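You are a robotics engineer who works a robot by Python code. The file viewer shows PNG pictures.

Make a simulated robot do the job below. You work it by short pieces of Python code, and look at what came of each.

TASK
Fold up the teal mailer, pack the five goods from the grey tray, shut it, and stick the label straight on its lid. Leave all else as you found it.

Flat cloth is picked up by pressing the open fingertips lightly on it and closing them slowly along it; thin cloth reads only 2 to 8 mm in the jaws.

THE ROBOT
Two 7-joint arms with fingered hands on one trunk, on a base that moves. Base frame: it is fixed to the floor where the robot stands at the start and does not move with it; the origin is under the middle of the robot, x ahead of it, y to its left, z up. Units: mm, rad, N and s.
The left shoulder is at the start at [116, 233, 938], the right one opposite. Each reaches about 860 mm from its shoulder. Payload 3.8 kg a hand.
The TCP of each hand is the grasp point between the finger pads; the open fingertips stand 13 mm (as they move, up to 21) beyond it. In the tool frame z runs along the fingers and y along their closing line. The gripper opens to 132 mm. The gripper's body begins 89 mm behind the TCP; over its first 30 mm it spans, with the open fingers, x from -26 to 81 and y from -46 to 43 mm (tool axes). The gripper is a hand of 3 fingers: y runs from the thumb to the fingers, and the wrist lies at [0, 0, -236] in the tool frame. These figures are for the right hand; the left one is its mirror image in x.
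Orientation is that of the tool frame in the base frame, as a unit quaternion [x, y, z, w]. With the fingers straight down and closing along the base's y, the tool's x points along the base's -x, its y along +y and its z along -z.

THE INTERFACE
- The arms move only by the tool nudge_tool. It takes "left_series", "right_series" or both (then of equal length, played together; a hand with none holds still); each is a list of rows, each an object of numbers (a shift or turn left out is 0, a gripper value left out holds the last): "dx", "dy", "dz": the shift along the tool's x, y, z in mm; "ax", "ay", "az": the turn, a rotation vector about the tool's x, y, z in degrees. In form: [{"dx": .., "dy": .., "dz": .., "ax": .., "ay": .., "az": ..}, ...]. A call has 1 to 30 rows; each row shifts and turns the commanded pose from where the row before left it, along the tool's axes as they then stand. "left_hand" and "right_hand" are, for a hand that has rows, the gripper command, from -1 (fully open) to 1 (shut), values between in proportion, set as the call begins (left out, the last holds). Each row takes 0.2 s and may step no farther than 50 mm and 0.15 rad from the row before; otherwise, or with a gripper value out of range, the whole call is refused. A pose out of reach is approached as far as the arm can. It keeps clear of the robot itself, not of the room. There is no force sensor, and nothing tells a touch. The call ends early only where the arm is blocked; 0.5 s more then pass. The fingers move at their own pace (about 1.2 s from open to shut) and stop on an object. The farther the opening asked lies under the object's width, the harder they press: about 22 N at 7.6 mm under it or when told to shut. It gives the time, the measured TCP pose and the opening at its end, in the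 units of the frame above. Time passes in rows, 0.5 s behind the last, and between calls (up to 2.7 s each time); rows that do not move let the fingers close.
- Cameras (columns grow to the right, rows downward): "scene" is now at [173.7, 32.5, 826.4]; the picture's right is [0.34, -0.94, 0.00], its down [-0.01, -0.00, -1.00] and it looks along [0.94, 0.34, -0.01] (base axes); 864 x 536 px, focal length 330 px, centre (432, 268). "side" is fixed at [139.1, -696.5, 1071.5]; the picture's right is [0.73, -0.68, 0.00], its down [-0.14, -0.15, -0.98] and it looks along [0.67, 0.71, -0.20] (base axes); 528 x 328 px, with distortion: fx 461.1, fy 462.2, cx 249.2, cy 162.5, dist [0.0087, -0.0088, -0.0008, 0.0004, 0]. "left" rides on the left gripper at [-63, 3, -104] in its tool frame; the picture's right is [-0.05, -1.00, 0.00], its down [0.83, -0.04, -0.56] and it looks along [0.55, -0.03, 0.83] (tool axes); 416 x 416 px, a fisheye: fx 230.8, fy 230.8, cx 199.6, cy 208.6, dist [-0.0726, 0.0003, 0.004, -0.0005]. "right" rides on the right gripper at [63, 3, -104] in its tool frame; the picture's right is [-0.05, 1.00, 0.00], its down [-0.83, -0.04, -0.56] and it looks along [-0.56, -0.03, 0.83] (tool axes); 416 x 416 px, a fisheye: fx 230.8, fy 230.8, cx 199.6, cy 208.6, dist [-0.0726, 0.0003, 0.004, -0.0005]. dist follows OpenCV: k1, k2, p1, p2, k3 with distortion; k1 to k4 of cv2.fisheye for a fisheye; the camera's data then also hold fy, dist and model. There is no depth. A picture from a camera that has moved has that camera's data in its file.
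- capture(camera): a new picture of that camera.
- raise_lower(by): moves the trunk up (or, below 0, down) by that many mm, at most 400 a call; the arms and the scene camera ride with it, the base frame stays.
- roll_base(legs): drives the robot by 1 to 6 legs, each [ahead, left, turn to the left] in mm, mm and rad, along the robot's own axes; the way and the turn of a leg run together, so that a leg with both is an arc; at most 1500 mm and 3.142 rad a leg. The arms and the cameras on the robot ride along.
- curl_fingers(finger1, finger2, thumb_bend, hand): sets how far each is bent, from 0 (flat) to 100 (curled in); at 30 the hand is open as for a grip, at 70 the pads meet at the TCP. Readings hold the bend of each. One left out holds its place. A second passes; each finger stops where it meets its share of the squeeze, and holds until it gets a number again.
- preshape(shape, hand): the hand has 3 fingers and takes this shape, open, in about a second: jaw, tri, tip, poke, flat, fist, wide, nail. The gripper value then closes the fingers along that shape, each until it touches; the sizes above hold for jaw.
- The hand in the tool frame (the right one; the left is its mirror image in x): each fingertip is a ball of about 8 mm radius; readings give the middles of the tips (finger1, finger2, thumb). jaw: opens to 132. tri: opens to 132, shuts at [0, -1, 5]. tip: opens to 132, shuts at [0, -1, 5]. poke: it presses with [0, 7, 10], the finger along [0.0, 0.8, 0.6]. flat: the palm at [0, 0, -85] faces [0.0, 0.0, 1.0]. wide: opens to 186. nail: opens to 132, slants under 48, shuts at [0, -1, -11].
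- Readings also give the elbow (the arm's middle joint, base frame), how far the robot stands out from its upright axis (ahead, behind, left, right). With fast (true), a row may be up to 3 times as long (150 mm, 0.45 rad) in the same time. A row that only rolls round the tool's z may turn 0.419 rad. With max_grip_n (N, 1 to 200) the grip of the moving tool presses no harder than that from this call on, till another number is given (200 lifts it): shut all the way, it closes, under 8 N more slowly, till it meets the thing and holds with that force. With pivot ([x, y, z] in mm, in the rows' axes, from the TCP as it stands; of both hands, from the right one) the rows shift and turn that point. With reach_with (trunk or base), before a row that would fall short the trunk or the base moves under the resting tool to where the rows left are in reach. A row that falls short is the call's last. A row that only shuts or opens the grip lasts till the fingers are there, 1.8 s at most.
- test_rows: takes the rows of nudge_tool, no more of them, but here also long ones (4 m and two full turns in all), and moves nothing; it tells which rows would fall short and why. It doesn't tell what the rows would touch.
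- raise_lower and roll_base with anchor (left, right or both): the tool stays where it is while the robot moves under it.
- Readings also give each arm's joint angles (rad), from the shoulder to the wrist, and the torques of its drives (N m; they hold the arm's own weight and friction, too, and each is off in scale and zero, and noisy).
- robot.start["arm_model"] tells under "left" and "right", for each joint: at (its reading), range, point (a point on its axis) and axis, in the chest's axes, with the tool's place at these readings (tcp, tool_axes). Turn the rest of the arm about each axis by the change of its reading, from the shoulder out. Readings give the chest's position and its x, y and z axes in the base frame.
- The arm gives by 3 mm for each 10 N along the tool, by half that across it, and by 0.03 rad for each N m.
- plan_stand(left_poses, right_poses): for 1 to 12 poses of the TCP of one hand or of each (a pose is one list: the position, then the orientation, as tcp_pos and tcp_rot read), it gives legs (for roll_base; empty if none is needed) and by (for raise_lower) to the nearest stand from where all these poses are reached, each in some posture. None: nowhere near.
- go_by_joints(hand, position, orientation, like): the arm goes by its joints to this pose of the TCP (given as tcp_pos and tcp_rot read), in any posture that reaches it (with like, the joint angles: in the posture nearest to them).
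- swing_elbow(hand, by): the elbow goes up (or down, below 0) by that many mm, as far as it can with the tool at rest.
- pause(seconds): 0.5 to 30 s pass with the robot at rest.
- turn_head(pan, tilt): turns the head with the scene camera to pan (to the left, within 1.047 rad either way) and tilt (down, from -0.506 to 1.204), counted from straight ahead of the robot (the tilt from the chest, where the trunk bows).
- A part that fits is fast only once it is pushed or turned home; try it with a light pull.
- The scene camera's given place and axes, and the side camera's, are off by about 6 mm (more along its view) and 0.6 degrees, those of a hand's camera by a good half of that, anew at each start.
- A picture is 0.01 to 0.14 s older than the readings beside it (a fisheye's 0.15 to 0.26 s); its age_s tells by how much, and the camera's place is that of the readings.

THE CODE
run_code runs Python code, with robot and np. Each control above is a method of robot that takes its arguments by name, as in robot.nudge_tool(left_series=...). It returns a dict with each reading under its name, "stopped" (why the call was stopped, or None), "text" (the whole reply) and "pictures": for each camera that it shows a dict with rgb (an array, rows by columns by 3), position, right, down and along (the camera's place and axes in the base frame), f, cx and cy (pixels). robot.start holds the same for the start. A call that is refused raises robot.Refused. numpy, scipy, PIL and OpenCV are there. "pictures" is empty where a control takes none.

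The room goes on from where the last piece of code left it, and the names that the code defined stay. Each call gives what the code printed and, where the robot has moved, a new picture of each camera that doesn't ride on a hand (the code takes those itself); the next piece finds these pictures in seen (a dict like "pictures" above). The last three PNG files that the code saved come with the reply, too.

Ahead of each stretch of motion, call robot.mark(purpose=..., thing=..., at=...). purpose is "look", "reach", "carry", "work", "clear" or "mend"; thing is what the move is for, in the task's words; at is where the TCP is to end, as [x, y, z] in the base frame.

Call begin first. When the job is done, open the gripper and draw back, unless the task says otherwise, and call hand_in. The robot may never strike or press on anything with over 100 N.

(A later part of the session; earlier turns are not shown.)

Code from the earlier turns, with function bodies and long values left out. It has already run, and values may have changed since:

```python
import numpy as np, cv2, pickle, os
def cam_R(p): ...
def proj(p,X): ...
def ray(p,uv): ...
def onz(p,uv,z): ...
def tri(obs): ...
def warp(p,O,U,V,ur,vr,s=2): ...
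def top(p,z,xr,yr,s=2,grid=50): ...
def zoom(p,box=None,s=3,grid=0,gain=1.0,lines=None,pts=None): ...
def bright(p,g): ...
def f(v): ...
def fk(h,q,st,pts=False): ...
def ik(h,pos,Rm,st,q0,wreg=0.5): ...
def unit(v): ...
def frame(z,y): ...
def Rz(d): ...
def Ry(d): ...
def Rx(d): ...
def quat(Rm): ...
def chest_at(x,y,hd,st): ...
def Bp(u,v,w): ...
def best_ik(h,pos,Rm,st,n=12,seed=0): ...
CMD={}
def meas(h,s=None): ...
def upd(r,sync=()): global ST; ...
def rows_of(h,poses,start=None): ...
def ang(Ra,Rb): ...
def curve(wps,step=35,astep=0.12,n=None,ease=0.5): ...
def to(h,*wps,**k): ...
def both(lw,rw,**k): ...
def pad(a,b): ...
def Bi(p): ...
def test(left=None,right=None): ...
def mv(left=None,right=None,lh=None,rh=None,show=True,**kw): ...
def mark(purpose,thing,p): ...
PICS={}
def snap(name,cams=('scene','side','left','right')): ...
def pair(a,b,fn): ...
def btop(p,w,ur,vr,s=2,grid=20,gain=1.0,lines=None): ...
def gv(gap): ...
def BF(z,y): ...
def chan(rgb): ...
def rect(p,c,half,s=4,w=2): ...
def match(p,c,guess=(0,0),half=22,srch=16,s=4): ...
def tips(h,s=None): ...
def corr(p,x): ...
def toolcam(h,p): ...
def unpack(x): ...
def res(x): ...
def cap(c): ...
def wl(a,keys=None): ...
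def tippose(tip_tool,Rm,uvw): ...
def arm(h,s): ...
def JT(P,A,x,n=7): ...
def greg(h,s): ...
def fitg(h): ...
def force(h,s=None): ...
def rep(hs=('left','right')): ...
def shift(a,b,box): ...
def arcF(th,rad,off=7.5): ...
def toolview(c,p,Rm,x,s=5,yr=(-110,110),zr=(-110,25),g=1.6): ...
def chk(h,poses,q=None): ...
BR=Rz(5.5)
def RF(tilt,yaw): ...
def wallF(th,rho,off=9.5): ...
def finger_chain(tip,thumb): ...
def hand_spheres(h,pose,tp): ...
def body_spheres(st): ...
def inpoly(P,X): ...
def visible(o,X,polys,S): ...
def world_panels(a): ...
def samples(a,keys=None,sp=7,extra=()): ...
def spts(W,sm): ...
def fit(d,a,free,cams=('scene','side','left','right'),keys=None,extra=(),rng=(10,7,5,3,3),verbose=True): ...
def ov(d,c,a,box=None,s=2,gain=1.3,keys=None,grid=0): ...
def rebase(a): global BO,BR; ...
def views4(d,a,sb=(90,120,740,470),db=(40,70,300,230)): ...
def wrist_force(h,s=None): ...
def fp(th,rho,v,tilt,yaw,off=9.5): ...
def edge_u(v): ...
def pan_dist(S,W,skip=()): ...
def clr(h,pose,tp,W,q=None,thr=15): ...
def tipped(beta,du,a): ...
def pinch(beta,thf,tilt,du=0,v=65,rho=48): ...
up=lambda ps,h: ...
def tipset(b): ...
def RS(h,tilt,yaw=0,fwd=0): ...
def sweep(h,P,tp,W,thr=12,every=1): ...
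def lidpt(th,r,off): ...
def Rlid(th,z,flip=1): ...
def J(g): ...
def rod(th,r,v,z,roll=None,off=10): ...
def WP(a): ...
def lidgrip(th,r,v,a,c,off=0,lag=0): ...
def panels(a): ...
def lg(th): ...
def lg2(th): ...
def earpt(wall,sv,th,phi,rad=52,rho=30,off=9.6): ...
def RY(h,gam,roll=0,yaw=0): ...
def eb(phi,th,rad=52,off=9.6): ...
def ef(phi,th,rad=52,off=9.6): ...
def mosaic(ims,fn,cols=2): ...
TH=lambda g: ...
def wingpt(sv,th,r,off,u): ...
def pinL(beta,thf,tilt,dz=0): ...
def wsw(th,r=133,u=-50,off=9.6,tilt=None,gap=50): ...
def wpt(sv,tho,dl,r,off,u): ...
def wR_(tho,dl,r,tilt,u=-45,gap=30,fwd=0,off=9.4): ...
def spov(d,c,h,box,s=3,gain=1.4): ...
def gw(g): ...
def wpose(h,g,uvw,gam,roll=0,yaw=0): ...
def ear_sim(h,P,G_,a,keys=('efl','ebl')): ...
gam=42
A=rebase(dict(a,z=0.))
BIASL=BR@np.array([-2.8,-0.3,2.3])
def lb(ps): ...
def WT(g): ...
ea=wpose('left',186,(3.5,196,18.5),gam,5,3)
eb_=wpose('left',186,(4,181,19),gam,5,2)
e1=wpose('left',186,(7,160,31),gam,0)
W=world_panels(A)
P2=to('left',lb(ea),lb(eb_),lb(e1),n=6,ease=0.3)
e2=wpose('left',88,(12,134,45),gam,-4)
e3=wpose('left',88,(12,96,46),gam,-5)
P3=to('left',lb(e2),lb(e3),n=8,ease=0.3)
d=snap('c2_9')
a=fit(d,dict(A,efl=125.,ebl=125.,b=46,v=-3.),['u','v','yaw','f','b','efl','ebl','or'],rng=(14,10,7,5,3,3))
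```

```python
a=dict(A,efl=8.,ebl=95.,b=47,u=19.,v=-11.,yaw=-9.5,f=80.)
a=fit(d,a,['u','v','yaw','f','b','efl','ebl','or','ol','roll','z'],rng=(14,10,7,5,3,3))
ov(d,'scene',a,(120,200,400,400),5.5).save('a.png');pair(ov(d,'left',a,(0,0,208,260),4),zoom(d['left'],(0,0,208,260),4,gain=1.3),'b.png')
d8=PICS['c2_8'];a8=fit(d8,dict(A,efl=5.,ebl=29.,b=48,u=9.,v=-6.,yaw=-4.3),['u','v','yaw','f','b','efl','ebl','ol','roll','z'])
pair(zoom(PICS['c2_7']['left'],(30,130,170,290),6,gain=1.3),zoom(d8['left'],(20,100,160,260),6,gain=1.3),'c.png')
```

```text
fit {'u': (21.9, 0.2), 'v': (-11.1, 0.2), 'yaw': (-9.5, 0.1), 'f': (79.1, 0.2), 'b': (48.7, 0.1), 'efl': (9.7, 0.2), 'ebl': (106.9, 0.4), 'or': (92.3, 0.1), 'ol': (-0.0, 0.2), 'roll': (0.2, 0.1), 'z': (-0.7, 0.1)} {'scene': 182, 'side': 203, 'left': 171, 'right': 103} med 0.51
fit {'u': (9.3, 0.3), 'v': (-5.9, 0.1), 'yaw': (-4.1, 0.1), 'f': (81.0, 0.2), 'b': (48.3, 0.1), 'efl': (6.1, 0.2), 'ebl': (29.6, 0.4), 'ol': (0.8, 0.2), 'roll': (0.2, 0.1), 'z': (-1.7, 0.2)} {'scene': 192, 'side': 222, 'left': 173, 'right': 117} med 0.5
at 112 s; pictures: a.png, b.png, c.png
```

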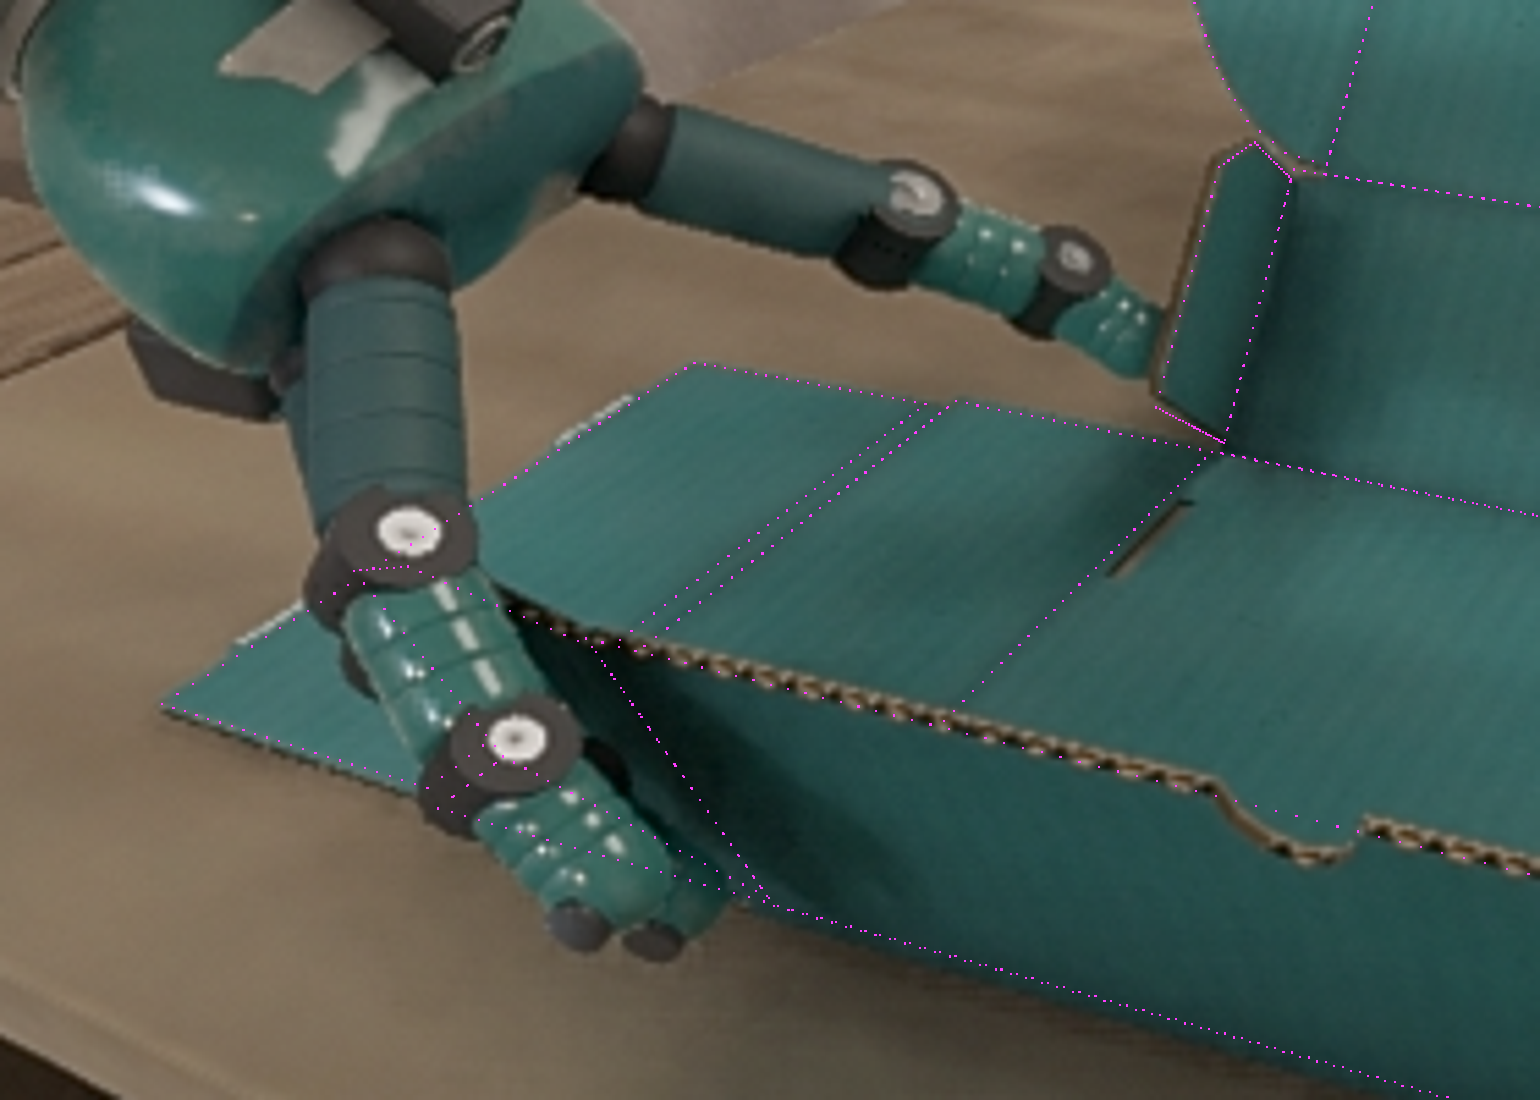

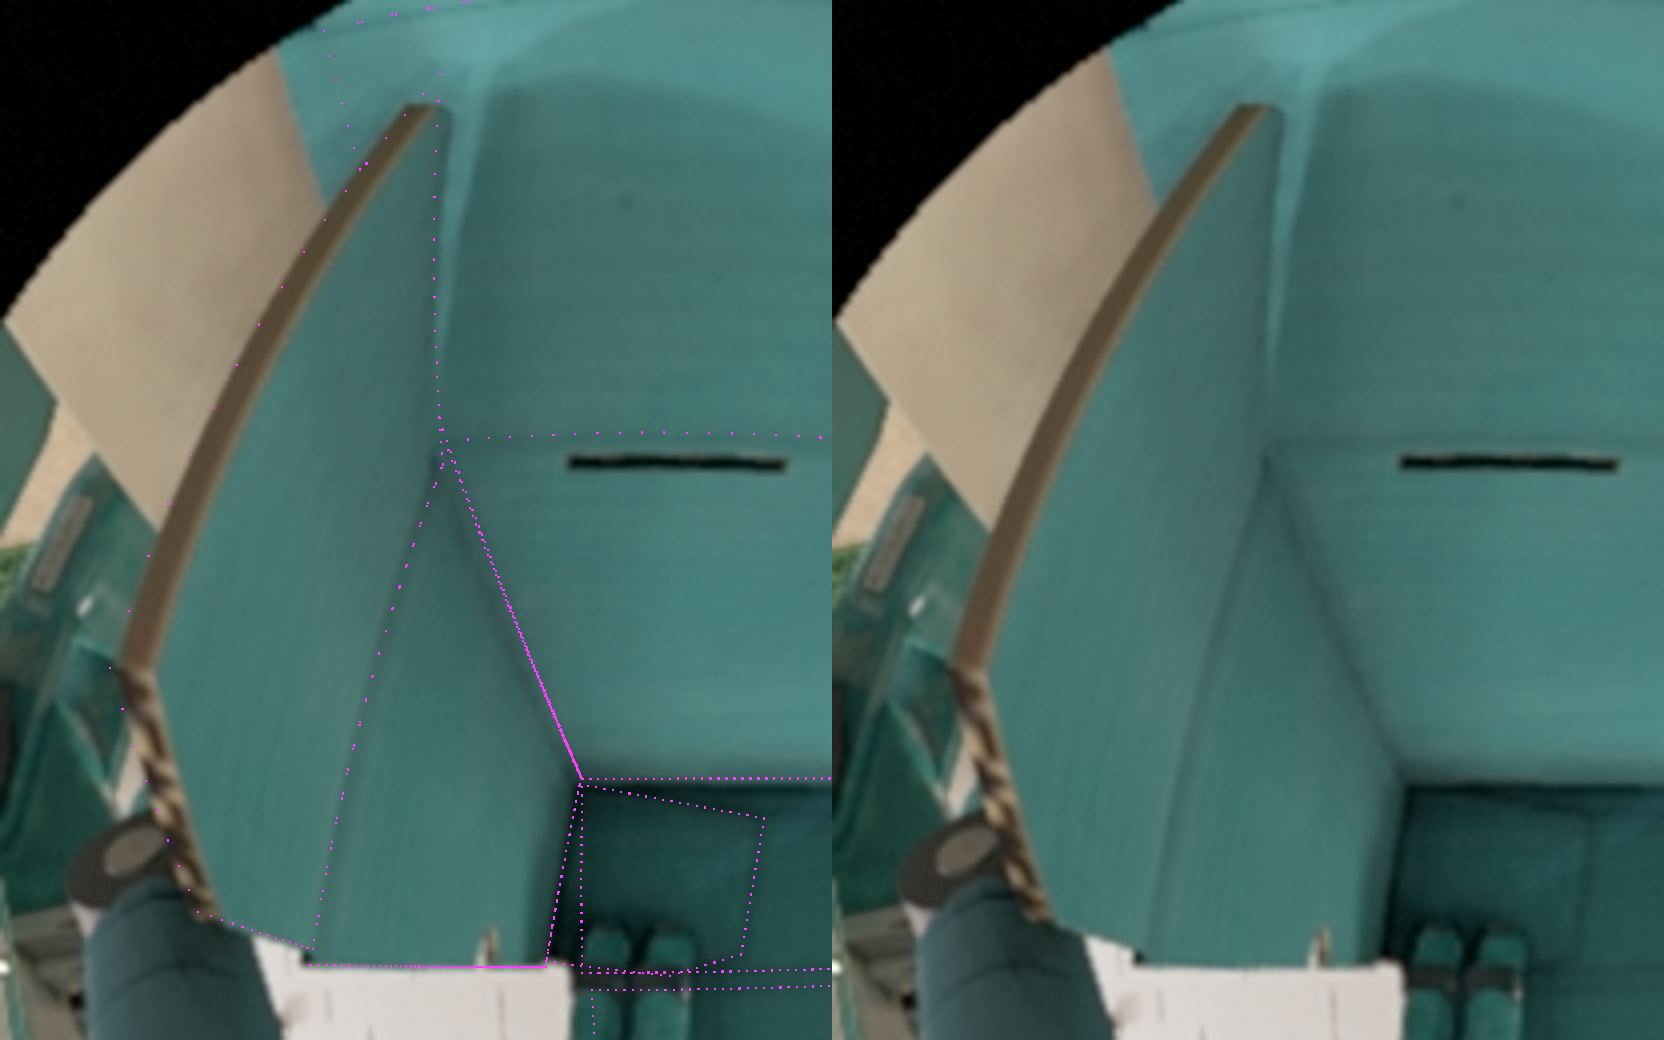

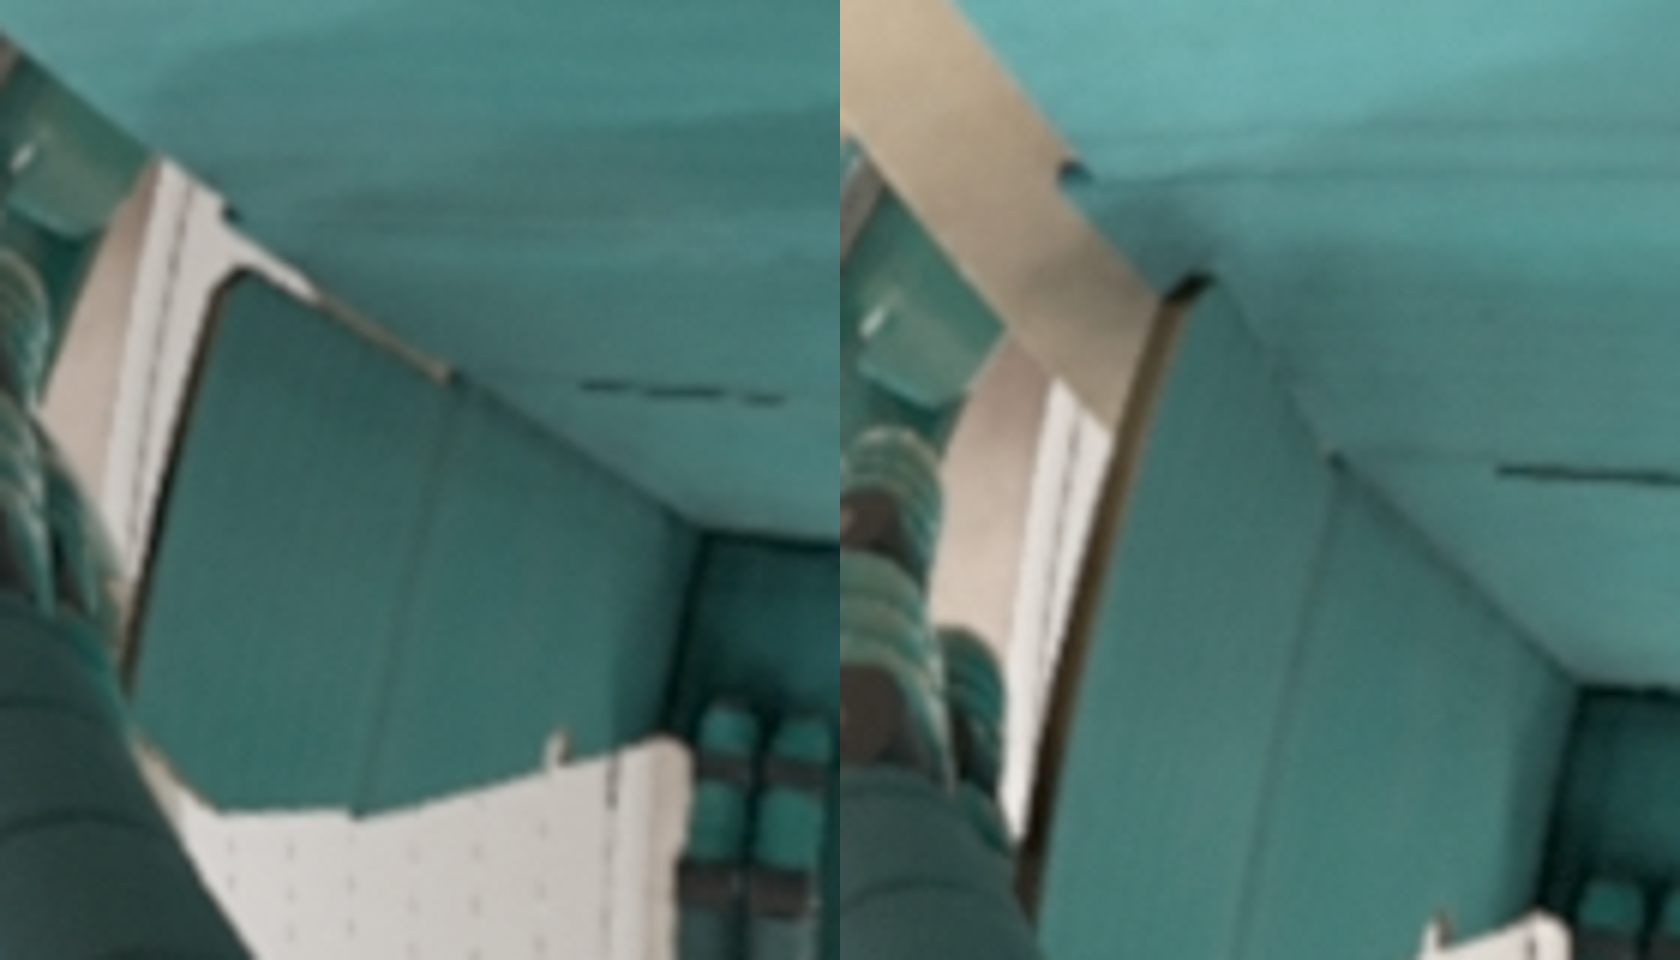

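```python
A=rebase(dict(a,z=0.,roll=0.,ol=0.))
print([Bi(t).round(1) for t in tips('left')],Bi(meas('left')[0]))
BIASL=meas('left')[0]-CMD['left'][0];print(BR.T@BIASL)
f1=wpose('left',88,(-22,150,44),gam,-3,4);f2=wpose('left',88,(-22,180,42),gam,-3,0)
P=to('left',lb(f1),lb(f2),n=6,ease=0.3);test(left=P)
pR=up(CMD['right'],-5)
mark('mend','front left ear of the teal mailer',f2[0])
mv(left=P,right=to('right',pR,n=2))
d=snap('c2_10')
a=fit(d,dict(A,efl=15.,ebl=60.),['u','v','yaw','f','b','efl','ebl','or'],rng=(14,10,7,5,3,3))
ov(d,'scene',a,(0,90,650,500),2.3).save('a.png');pair(ov(d,'left',a),ov(d,'right',a),'b.png')
```

```text
BO [706.28 274.5  800.2 ] yaw -7.07
[array([-103.3,  104. ,   32.2]), array([-117.2,   93.3,   55. ]), array([ 45.2, 112.7,  51.2])] [-29.13 107.53  49.  ]
[-3.8  -0.91  1.95]
every row is in reach
left fingertips at the last pose, as now bent (base frame): [[638.0, 475.0, 831.0], [621.0, 468.0, 853.0], [781.0, 444.0, 846.0]]
t 114.0 stopped: None chest [241.5, 173.1, 1178.4]
left box [-18.9 183.3  45.1] err [-0.7 -1.4  1.7] fkerr [-1.7 -3.5  3. ] rot [-0.3 -0.3 -0.1] F [-0.3  0.6  0.2] gap 132.8 wide [36.0, 27.0, 32.0]
   tips [[-81.3, 187.5, 27.9], [-97.5, 177.7, 48.9], [42.2, 175.5, 42.5]] tool [[-12.0, 63.2, 8.2], [11.0, 78.1, 1.5], [-0.3, -61.1, 7.6]] q [1.236, 1.112, -1.473, 1.18, -0.562, 1.19, -0.367]
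right box [ -53.1 -112.6   69.3] err [0.6 0.1 4.8] fkerr [ 0.8 -1.3  4.4] rot [ 0.1 -0.1 -0.4] F [ 1.7 -1.4  8.6] gap 8.4 jaw [72.0, 74.0, 64.0]
   tips [[-65.6, -110.6, 65.0], [-40.9, -110.6, 66.3], [-50.5, -128.1, 66.9]] tool [[11.9, 4.1, 4.3], [-12.4, -0.3, 3.0], [0.2, -15.8, 2.1]] q [1.328, 0.653, -1.187, 1.892, 1.309, -1.59, -0.065]
fit {'u': (-0.0, 0.2), 'v': (0.7, 0.2), 'yaw': (-0.7, 0.1), 'f': (79.6, 0.2), 'b': (48.4, 0.1), 'efl': (5.1, 0.4), 'ebl': (56.4, 1.3), 'or': (91.5, 0.1)} {'scene': 198, 'side': 214, 'left': 189, 'right': 92} med 0.55
at 114 s; pictures: scene, side, a.png, b.png
```

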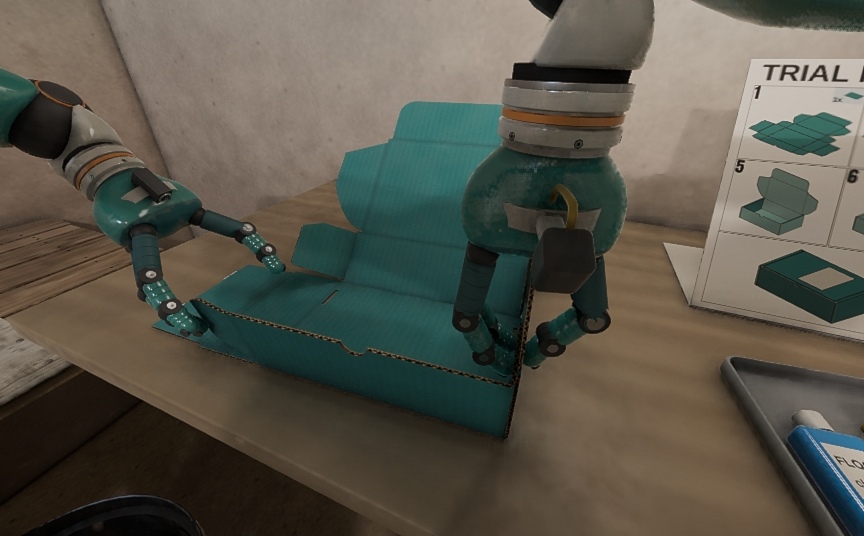

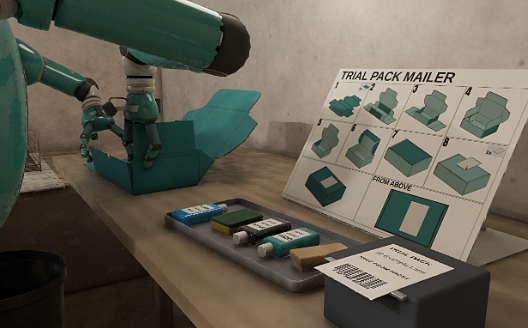

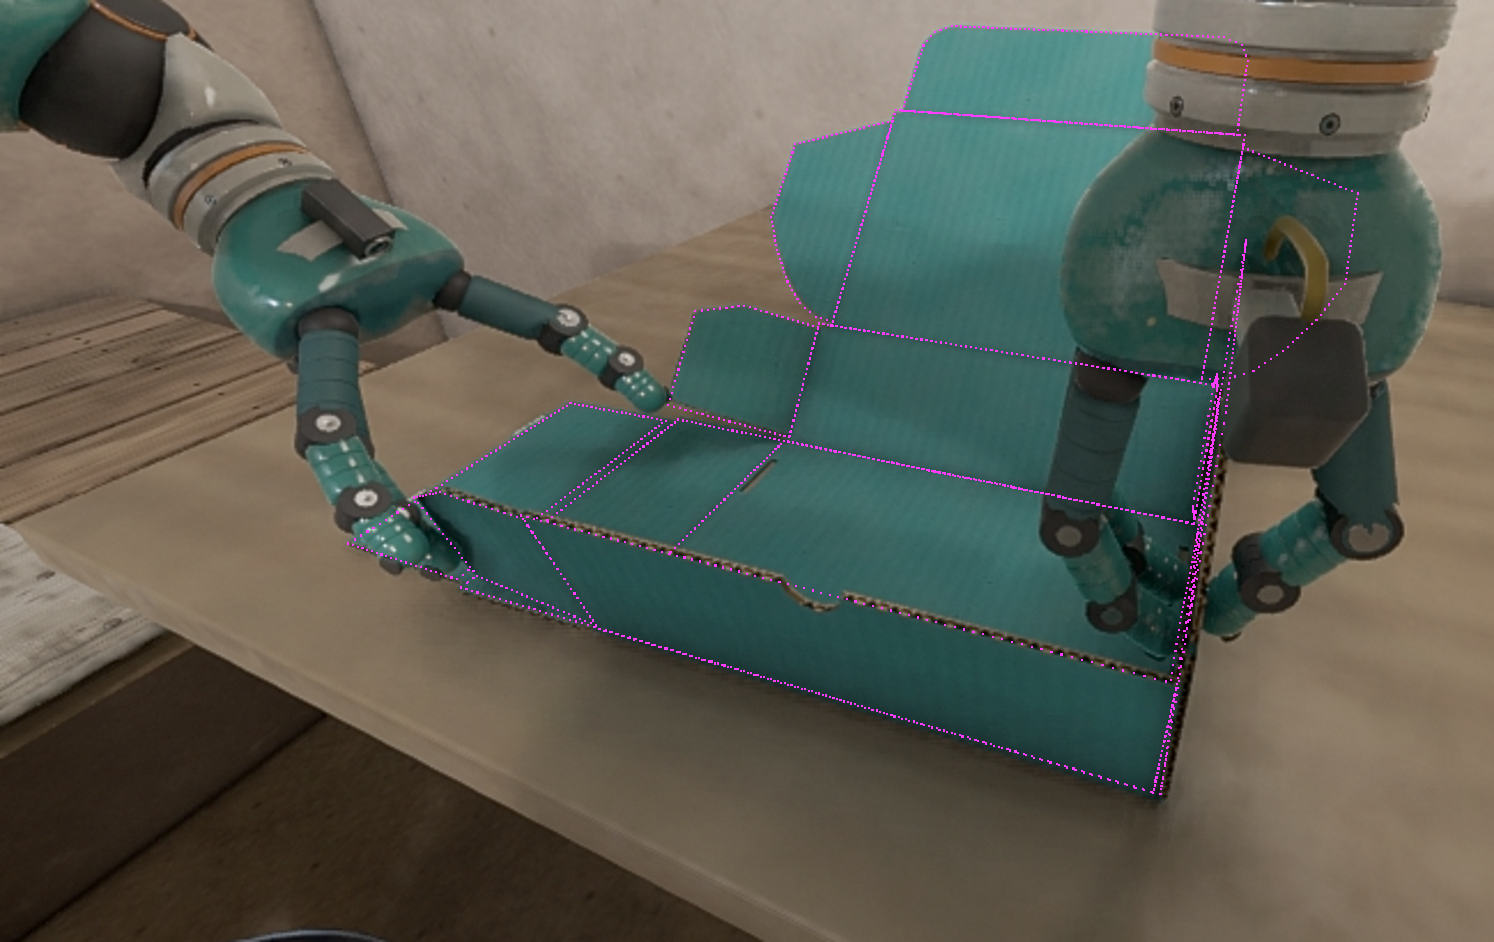

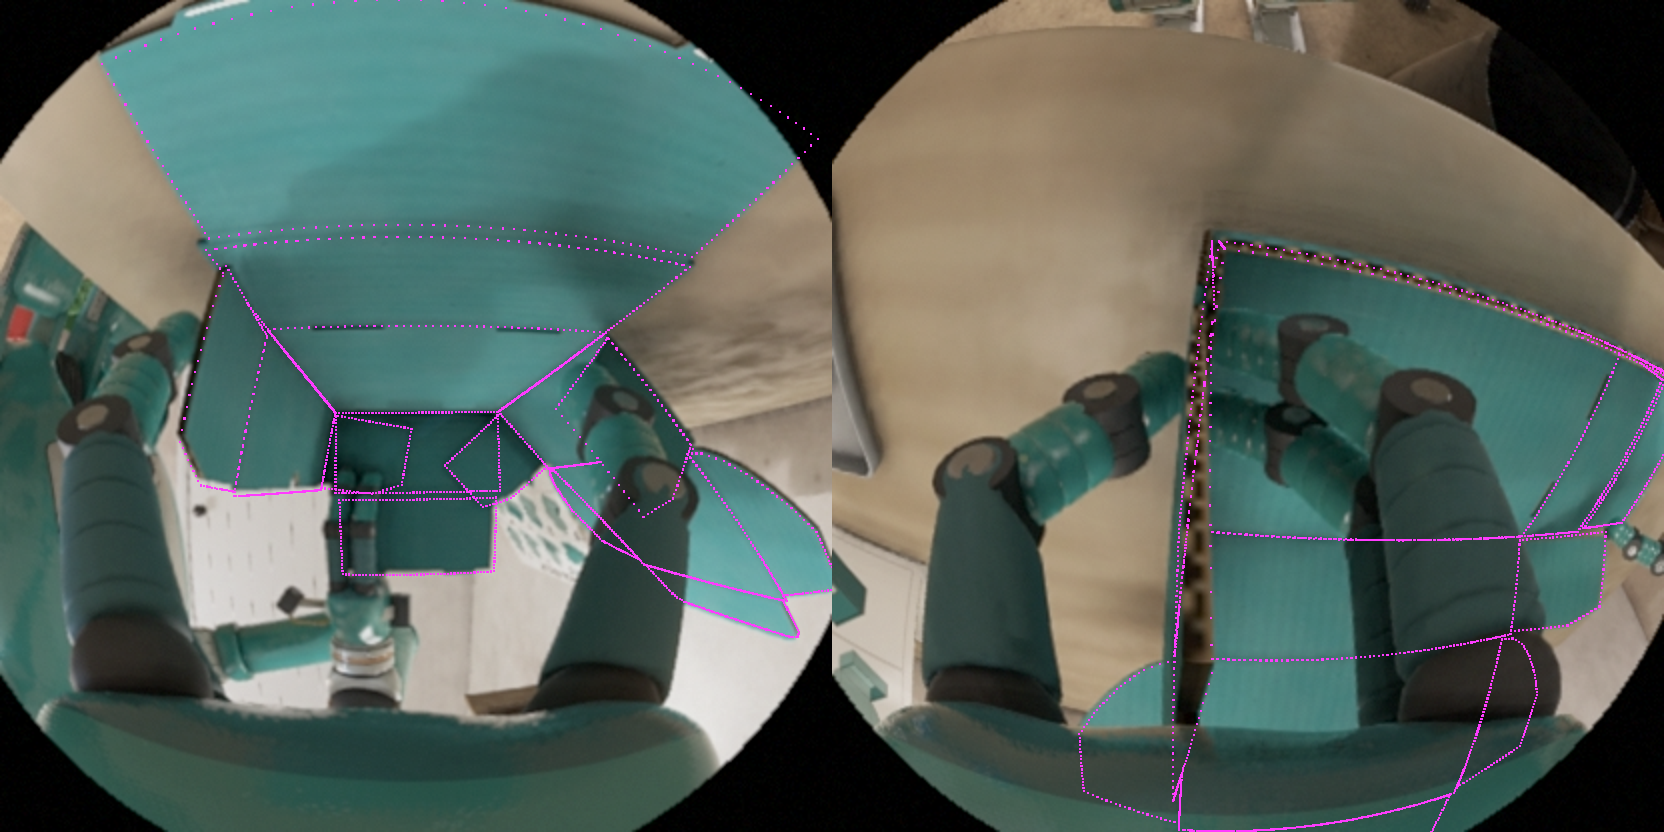

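```python
A=rebase(dict(a,z=0.))
mark('work','front left ear of the teal mailer',CMD['left'][0]+BR@np.array([3,-7,0]))
mv(left=to('left',(CMD['left'][0]+BR@np.array([3,-7,0]),CMD['left'][1]),n=2),right=to('right',up(CMD['right'],-2.5),n=2),show=False)
upd(robot.curl_fingers(finger1=43,finger2=43,hand='left'));rep()
d=snap('c2_11')
a=fit(d,dict(A,efl=22.),['u','v','yaw','f','b','efl','ebl','or'],rng=(14,10,7,5,3,3))
ov(d,'scene',a,(0,90,650,500),2.3).save('a.png');pair(ov(d,'left',a),ov(d,'right',a),'b.png')
```

```text
BO [706.33 275.22 800.2 ] yaw -7.76
t 117.6 stopped: None chest [240.5, 174.7, 1176.9]
left box [-18.7 174.6  45.3] err [-1.3 -2.1  1.9] fkerr [-2.4 -1.8  1.7] rot [-0.2 -0.3 -0.3] F [-0.2  0.2 -1.3] gap 90.1 fingers [43.0, 41.0, 44.0]
   tips [[-70.0, 180.2, 31.2], [-75.4, 165.2, 48.1], [34.1, 170.2, 44.8]] tool [[-11.6, 52.0, 4.8], [11.2, 56.3, 4.6], [-0.2, -52.8, 4.0]] q [1.241, 1.1, -1.473, 1.182, -0.565, 1.182, -0.354]
right box [ -51.7 -113.7   68.9] err [0.6 0.3 6.9] fkerr [-0.3  1.   5.5] rot [ 0.1 -0.2 -0.4] F [ 1.5 -3.3 14.8] gap 8.3 jaw [72.0, 74.0, 64.0]
   tips [[-65.1, -112.1, 66.0], [-39.5, -111.6, 66.0], [-48.9, -129.3, 66.5]] tool [[12.8, 4.1, 2.9], [-12.4, -0.3, 3.0], [0.2, -15.8, 2.1]] q [1.328, 0.651, -1.187, 1.892, 1.306, -1.59, -0.063]
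fit {'u': (0.3, 0.2), 'v': (0.1, 0.2), 'yaw': (-0.1, 0.1), 'f': (79.0, 0.2), 'b': (48.4, 0.1), 'efl': (20.0, 0.3), 'ebl': (43.9, 1.2), 'or': (91.3, 0.1)} {'scene': 200, 'side': 208, 'left': 208, 'right': 89} med 0.47
at 118 s; pictures: scene, side, a.png, b.png
```

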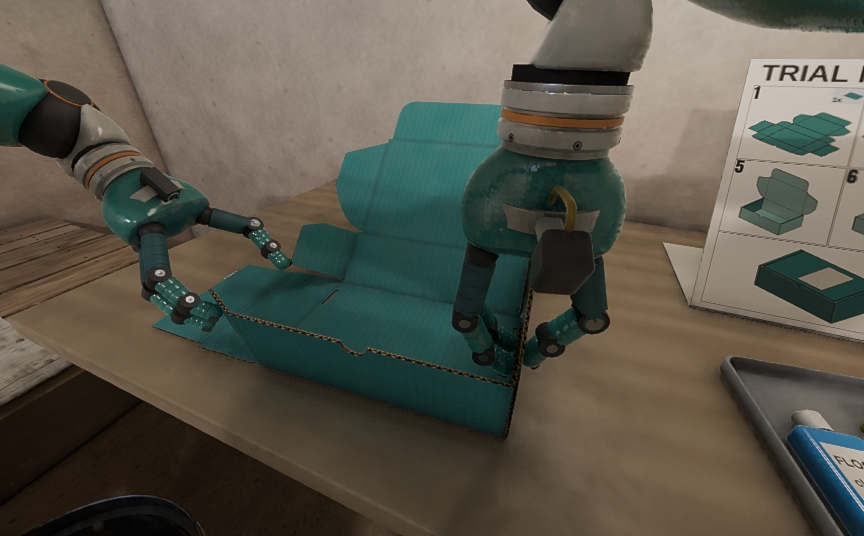

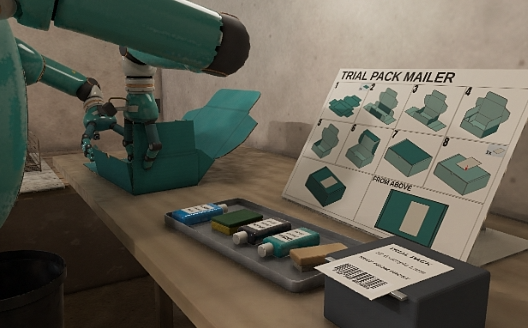

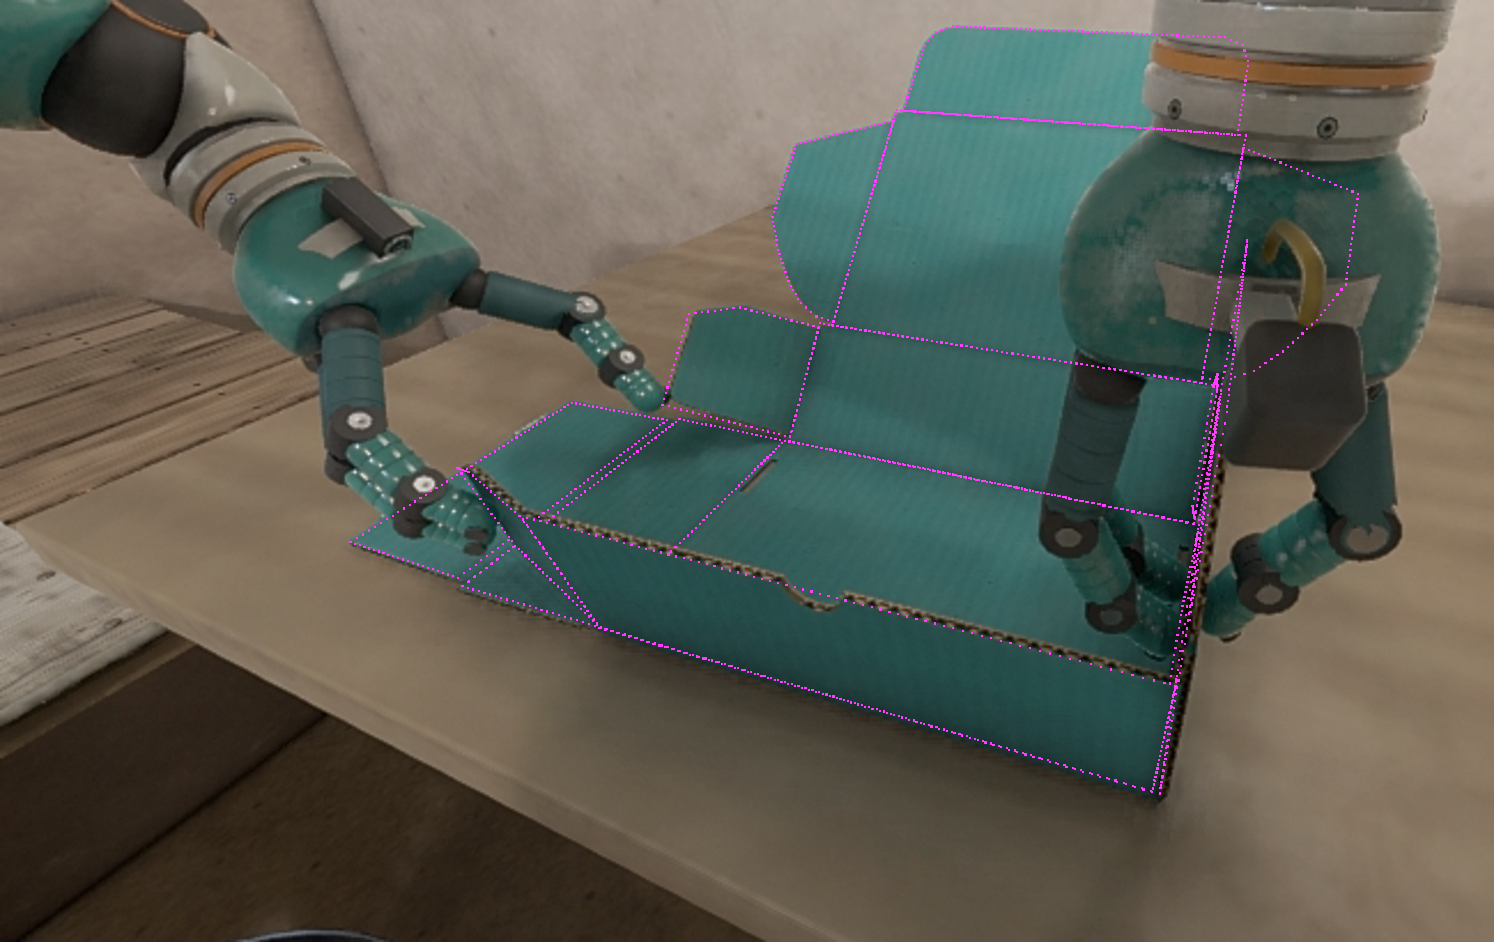

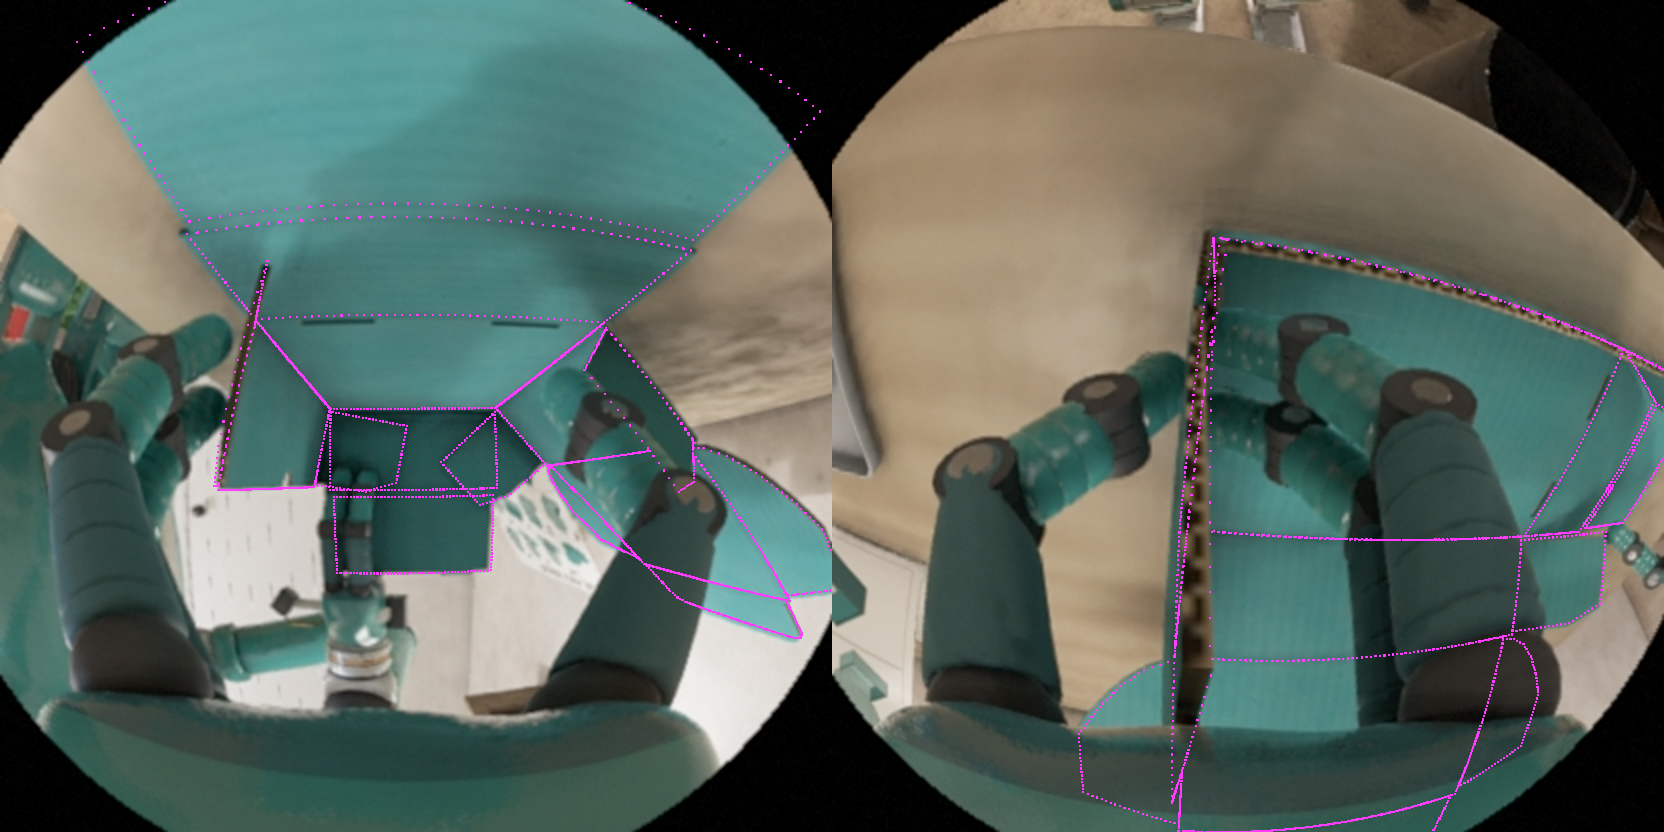

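```python
A=rebase(dict(a,z=0.))
TC=[[-12,52.3,4.8],[11.6,55,4.6],[0,-52.8,4.0]]
WT0=WT
WT=lambda g: TC if g==90 else WT0(g)
BIASL=meas('left')[0]-CMD['left'][0];print(BR.T@BIASL)
k=[((-14,177.5,43),-3,-7),((4,177,44),-3,-8),((12,158,45),-4,-4),((13,128,46),-5,0),((13,97,46),-5,0)]
wps=[wpose('left',90,u_,gam,r_,y_) for u_,r_,y_ in k]
P=curve([meas('left')]+wps,n=12,ease=0.3)
aa=ear_sim('left',P,[90]*12,A)
for p in P[:5]: print([Bi(p[0]+p[1]@np.array(t)).round(0).tolist() for t in TC])
```

```text
BO [706.67 275.26 800.2 ] yaw -7.89
[-1.29 -2.12  1.91]
0 90 [('efl', 24, 0.0, 'f2.14', 'rad', 49, 'rho', 46), ('ebl', 44, 2.6, 'th.14', 'rad', 84, 'rho', 4)] {}
1 90 [('efl', 26, 0.3, 'f2.14', 'rad', 49, 'rho', 46), ('ebl', 44, 4.1, 'th.14', 'rad', 86, 'rho', 6)] {}
2 90 [('efl', 30, 0.4, 'f2.14', 'rad', 50, 'rho', 46), ('ebl', 44, 5.5, 'th.14', 'rad', 87, 'rho', 8)] {}
3 90 [('efl', 40, 0.6, 'f2.14', 'rad', 53, 'rho', 45), ('ebl', 44, 4.4, 'th.14', 'rad', 83, 'rho', 15)] {}
4 90 [('efl', 49, 0.5, 'f2.14', 'rad', 57, 'rho', 43), ('ebl', 44, 3.2, 'th.14', 'rad', 76, 'rho', 22)] {}
5 90 [('efl', 58, 0.0, 'f2.14', 'rad', 54, 'rho', 43), ('ebl', 48, 0.2, 'th.14', 'rad', 64, 'rho', 26)] {}
6 90 [('efl', 69, 0.2, 'f2.14', 'rad', 49, 'rho', 43), ('ebl', 59, 0.4, 'th.14', 'rad', 53, 'rho', 28)] {}
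7 90 [('efl', 82, 0.2, 'f2.14', 'rad', 44, 'rho', 43), ('ebl', 75, 0.3, 'th.14', 'rad', 44, 'rho', 29)] {}
8 90 [('efl', 96, -0.0, 'f2.14', 'rad', 42, 'rho', 43), ('ebl', 94, 0.2, 'th.14', 'rad', 40, 'rho', 29)] {}
9 90 [('efl', 111, -0.0, 'f2.14', 'rad', 42, 'rho', 43), ('ebl', 110, 0.1, 'th.14', 'rad', 39, 'rho', 30)] {}
10 90 [('efl', 123, -0.1, 'f2.14', 'rad', 45, 'rho', 43), ('ebl', 123, 0.2, 'th.14', 'rad', 42, 'rho', 30)] {}
11 90 [('efl', 132, 0.2, 'f2.14', 'rad', 48, 'rho', 43), ('ebl', 132, 0.1, 'th.14', 'rad', 45, 'rho', 29)] {}
[[-71.0, 182.0, 31.0], [-74.0, 166.0, 49.0], [34.0, 175.0, 45.0]]
[[-70.0, 182.0, 31.0], [-73.0, 166.0, 49.0], [35.0, 179.0, 45.0]]
[[-67.0, 181.0, 32.0], [-69.0, 165.0, 49.0], [38.0, 182.0, 46.0]]
[[-57.0, 181.0, 33.0], [-59.0, 165.0, 50.0], [48.0, 183.0, 46.0]]
[[-47.0, 179.0, 33.0], [-49.0, 163.0, 51.0], [58.0, 181.0, 47.0]]
at 118 s; pictures: none, as the robot has not moved
```

```python
P=to('left',*[lb(w_) for w_ in wps],n=11,ease=0.3)
mark('work','left ears of the teal mailer',wps[-1][0])
mv(left=P)
d=snap('c2_12')
a=fit(d,dict(A,efl=128.,ebl=125.),['u','v','yaw','f','b','efl','ebl','or'],rng=(14,10,7,5,3,3))
ov(d,'scene',a,(0,90,650,500),2.3).save('a.png');pair(ov(d,'left',a),ov(d,'right',a),'b.png')
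```

```text
t 121.0 stopped: None chest [240.6, 174.8, 1176.9]
left box [ 12.4 102.   50. ] err [-1.9 -0.7  2.7] fkerr [-2.2 -2.1  2.2] rot [-0.  -0.2 -0.1] F [-0.1  2.3 -0.1] gap 90.7 fingers [43.0, 41.0, 42.0]
   tips [[-38.4, 109.3, 34.7], [-45.1, 94.8, 53.6], [65.0, 96.0, 50.8]] tool [[-11.6, 52.0, 4.8], [12.6, 56.5, 2.9], [-0.2, -52.8, 4.0]] q [1.299, 0.977, -1.468, 1.213, -0.618, 1.089, -0.25]
right box [ -52.3 -113.8   68.5] err [0.  0.4 6.5] fkerr [-0.3  1.1  5.5] rot [ 0.1 -0.2 -0.4] F [ 1.6 -3.1 14.2] gap 8.5 jaw [72.0, 73.0, 64.0]
   tips [[-65.7, -112.2, 65.6], [-40.1, -111.7, 65.6], [-49.5, -129.3, 66.1]] tool [[12.8, 4.1, 2.9], [-12.4, -0.3, 3.0], [0.2, -15.8, 2.1]] q [1.328, 0.651, -1.187, 1.892, 1.306, -1.59, -0.063]
fit {'u': (-1.2, 0.2), 'v': (0.2, 0.2), 'yaw': (0.0, 0.1), 'f': (82.1, 0.2), 'b': (48.5, 0.1), 'efl': (133.7, 0.6), 'ebl': (132.7, 0.4), 'or': (91.2, 0.1)} {'scene': 202, 'side': 207, 'left': 152, 'right': 100} med 0.45
at 121 s; pictures: scene, side, a.png, b.png
```

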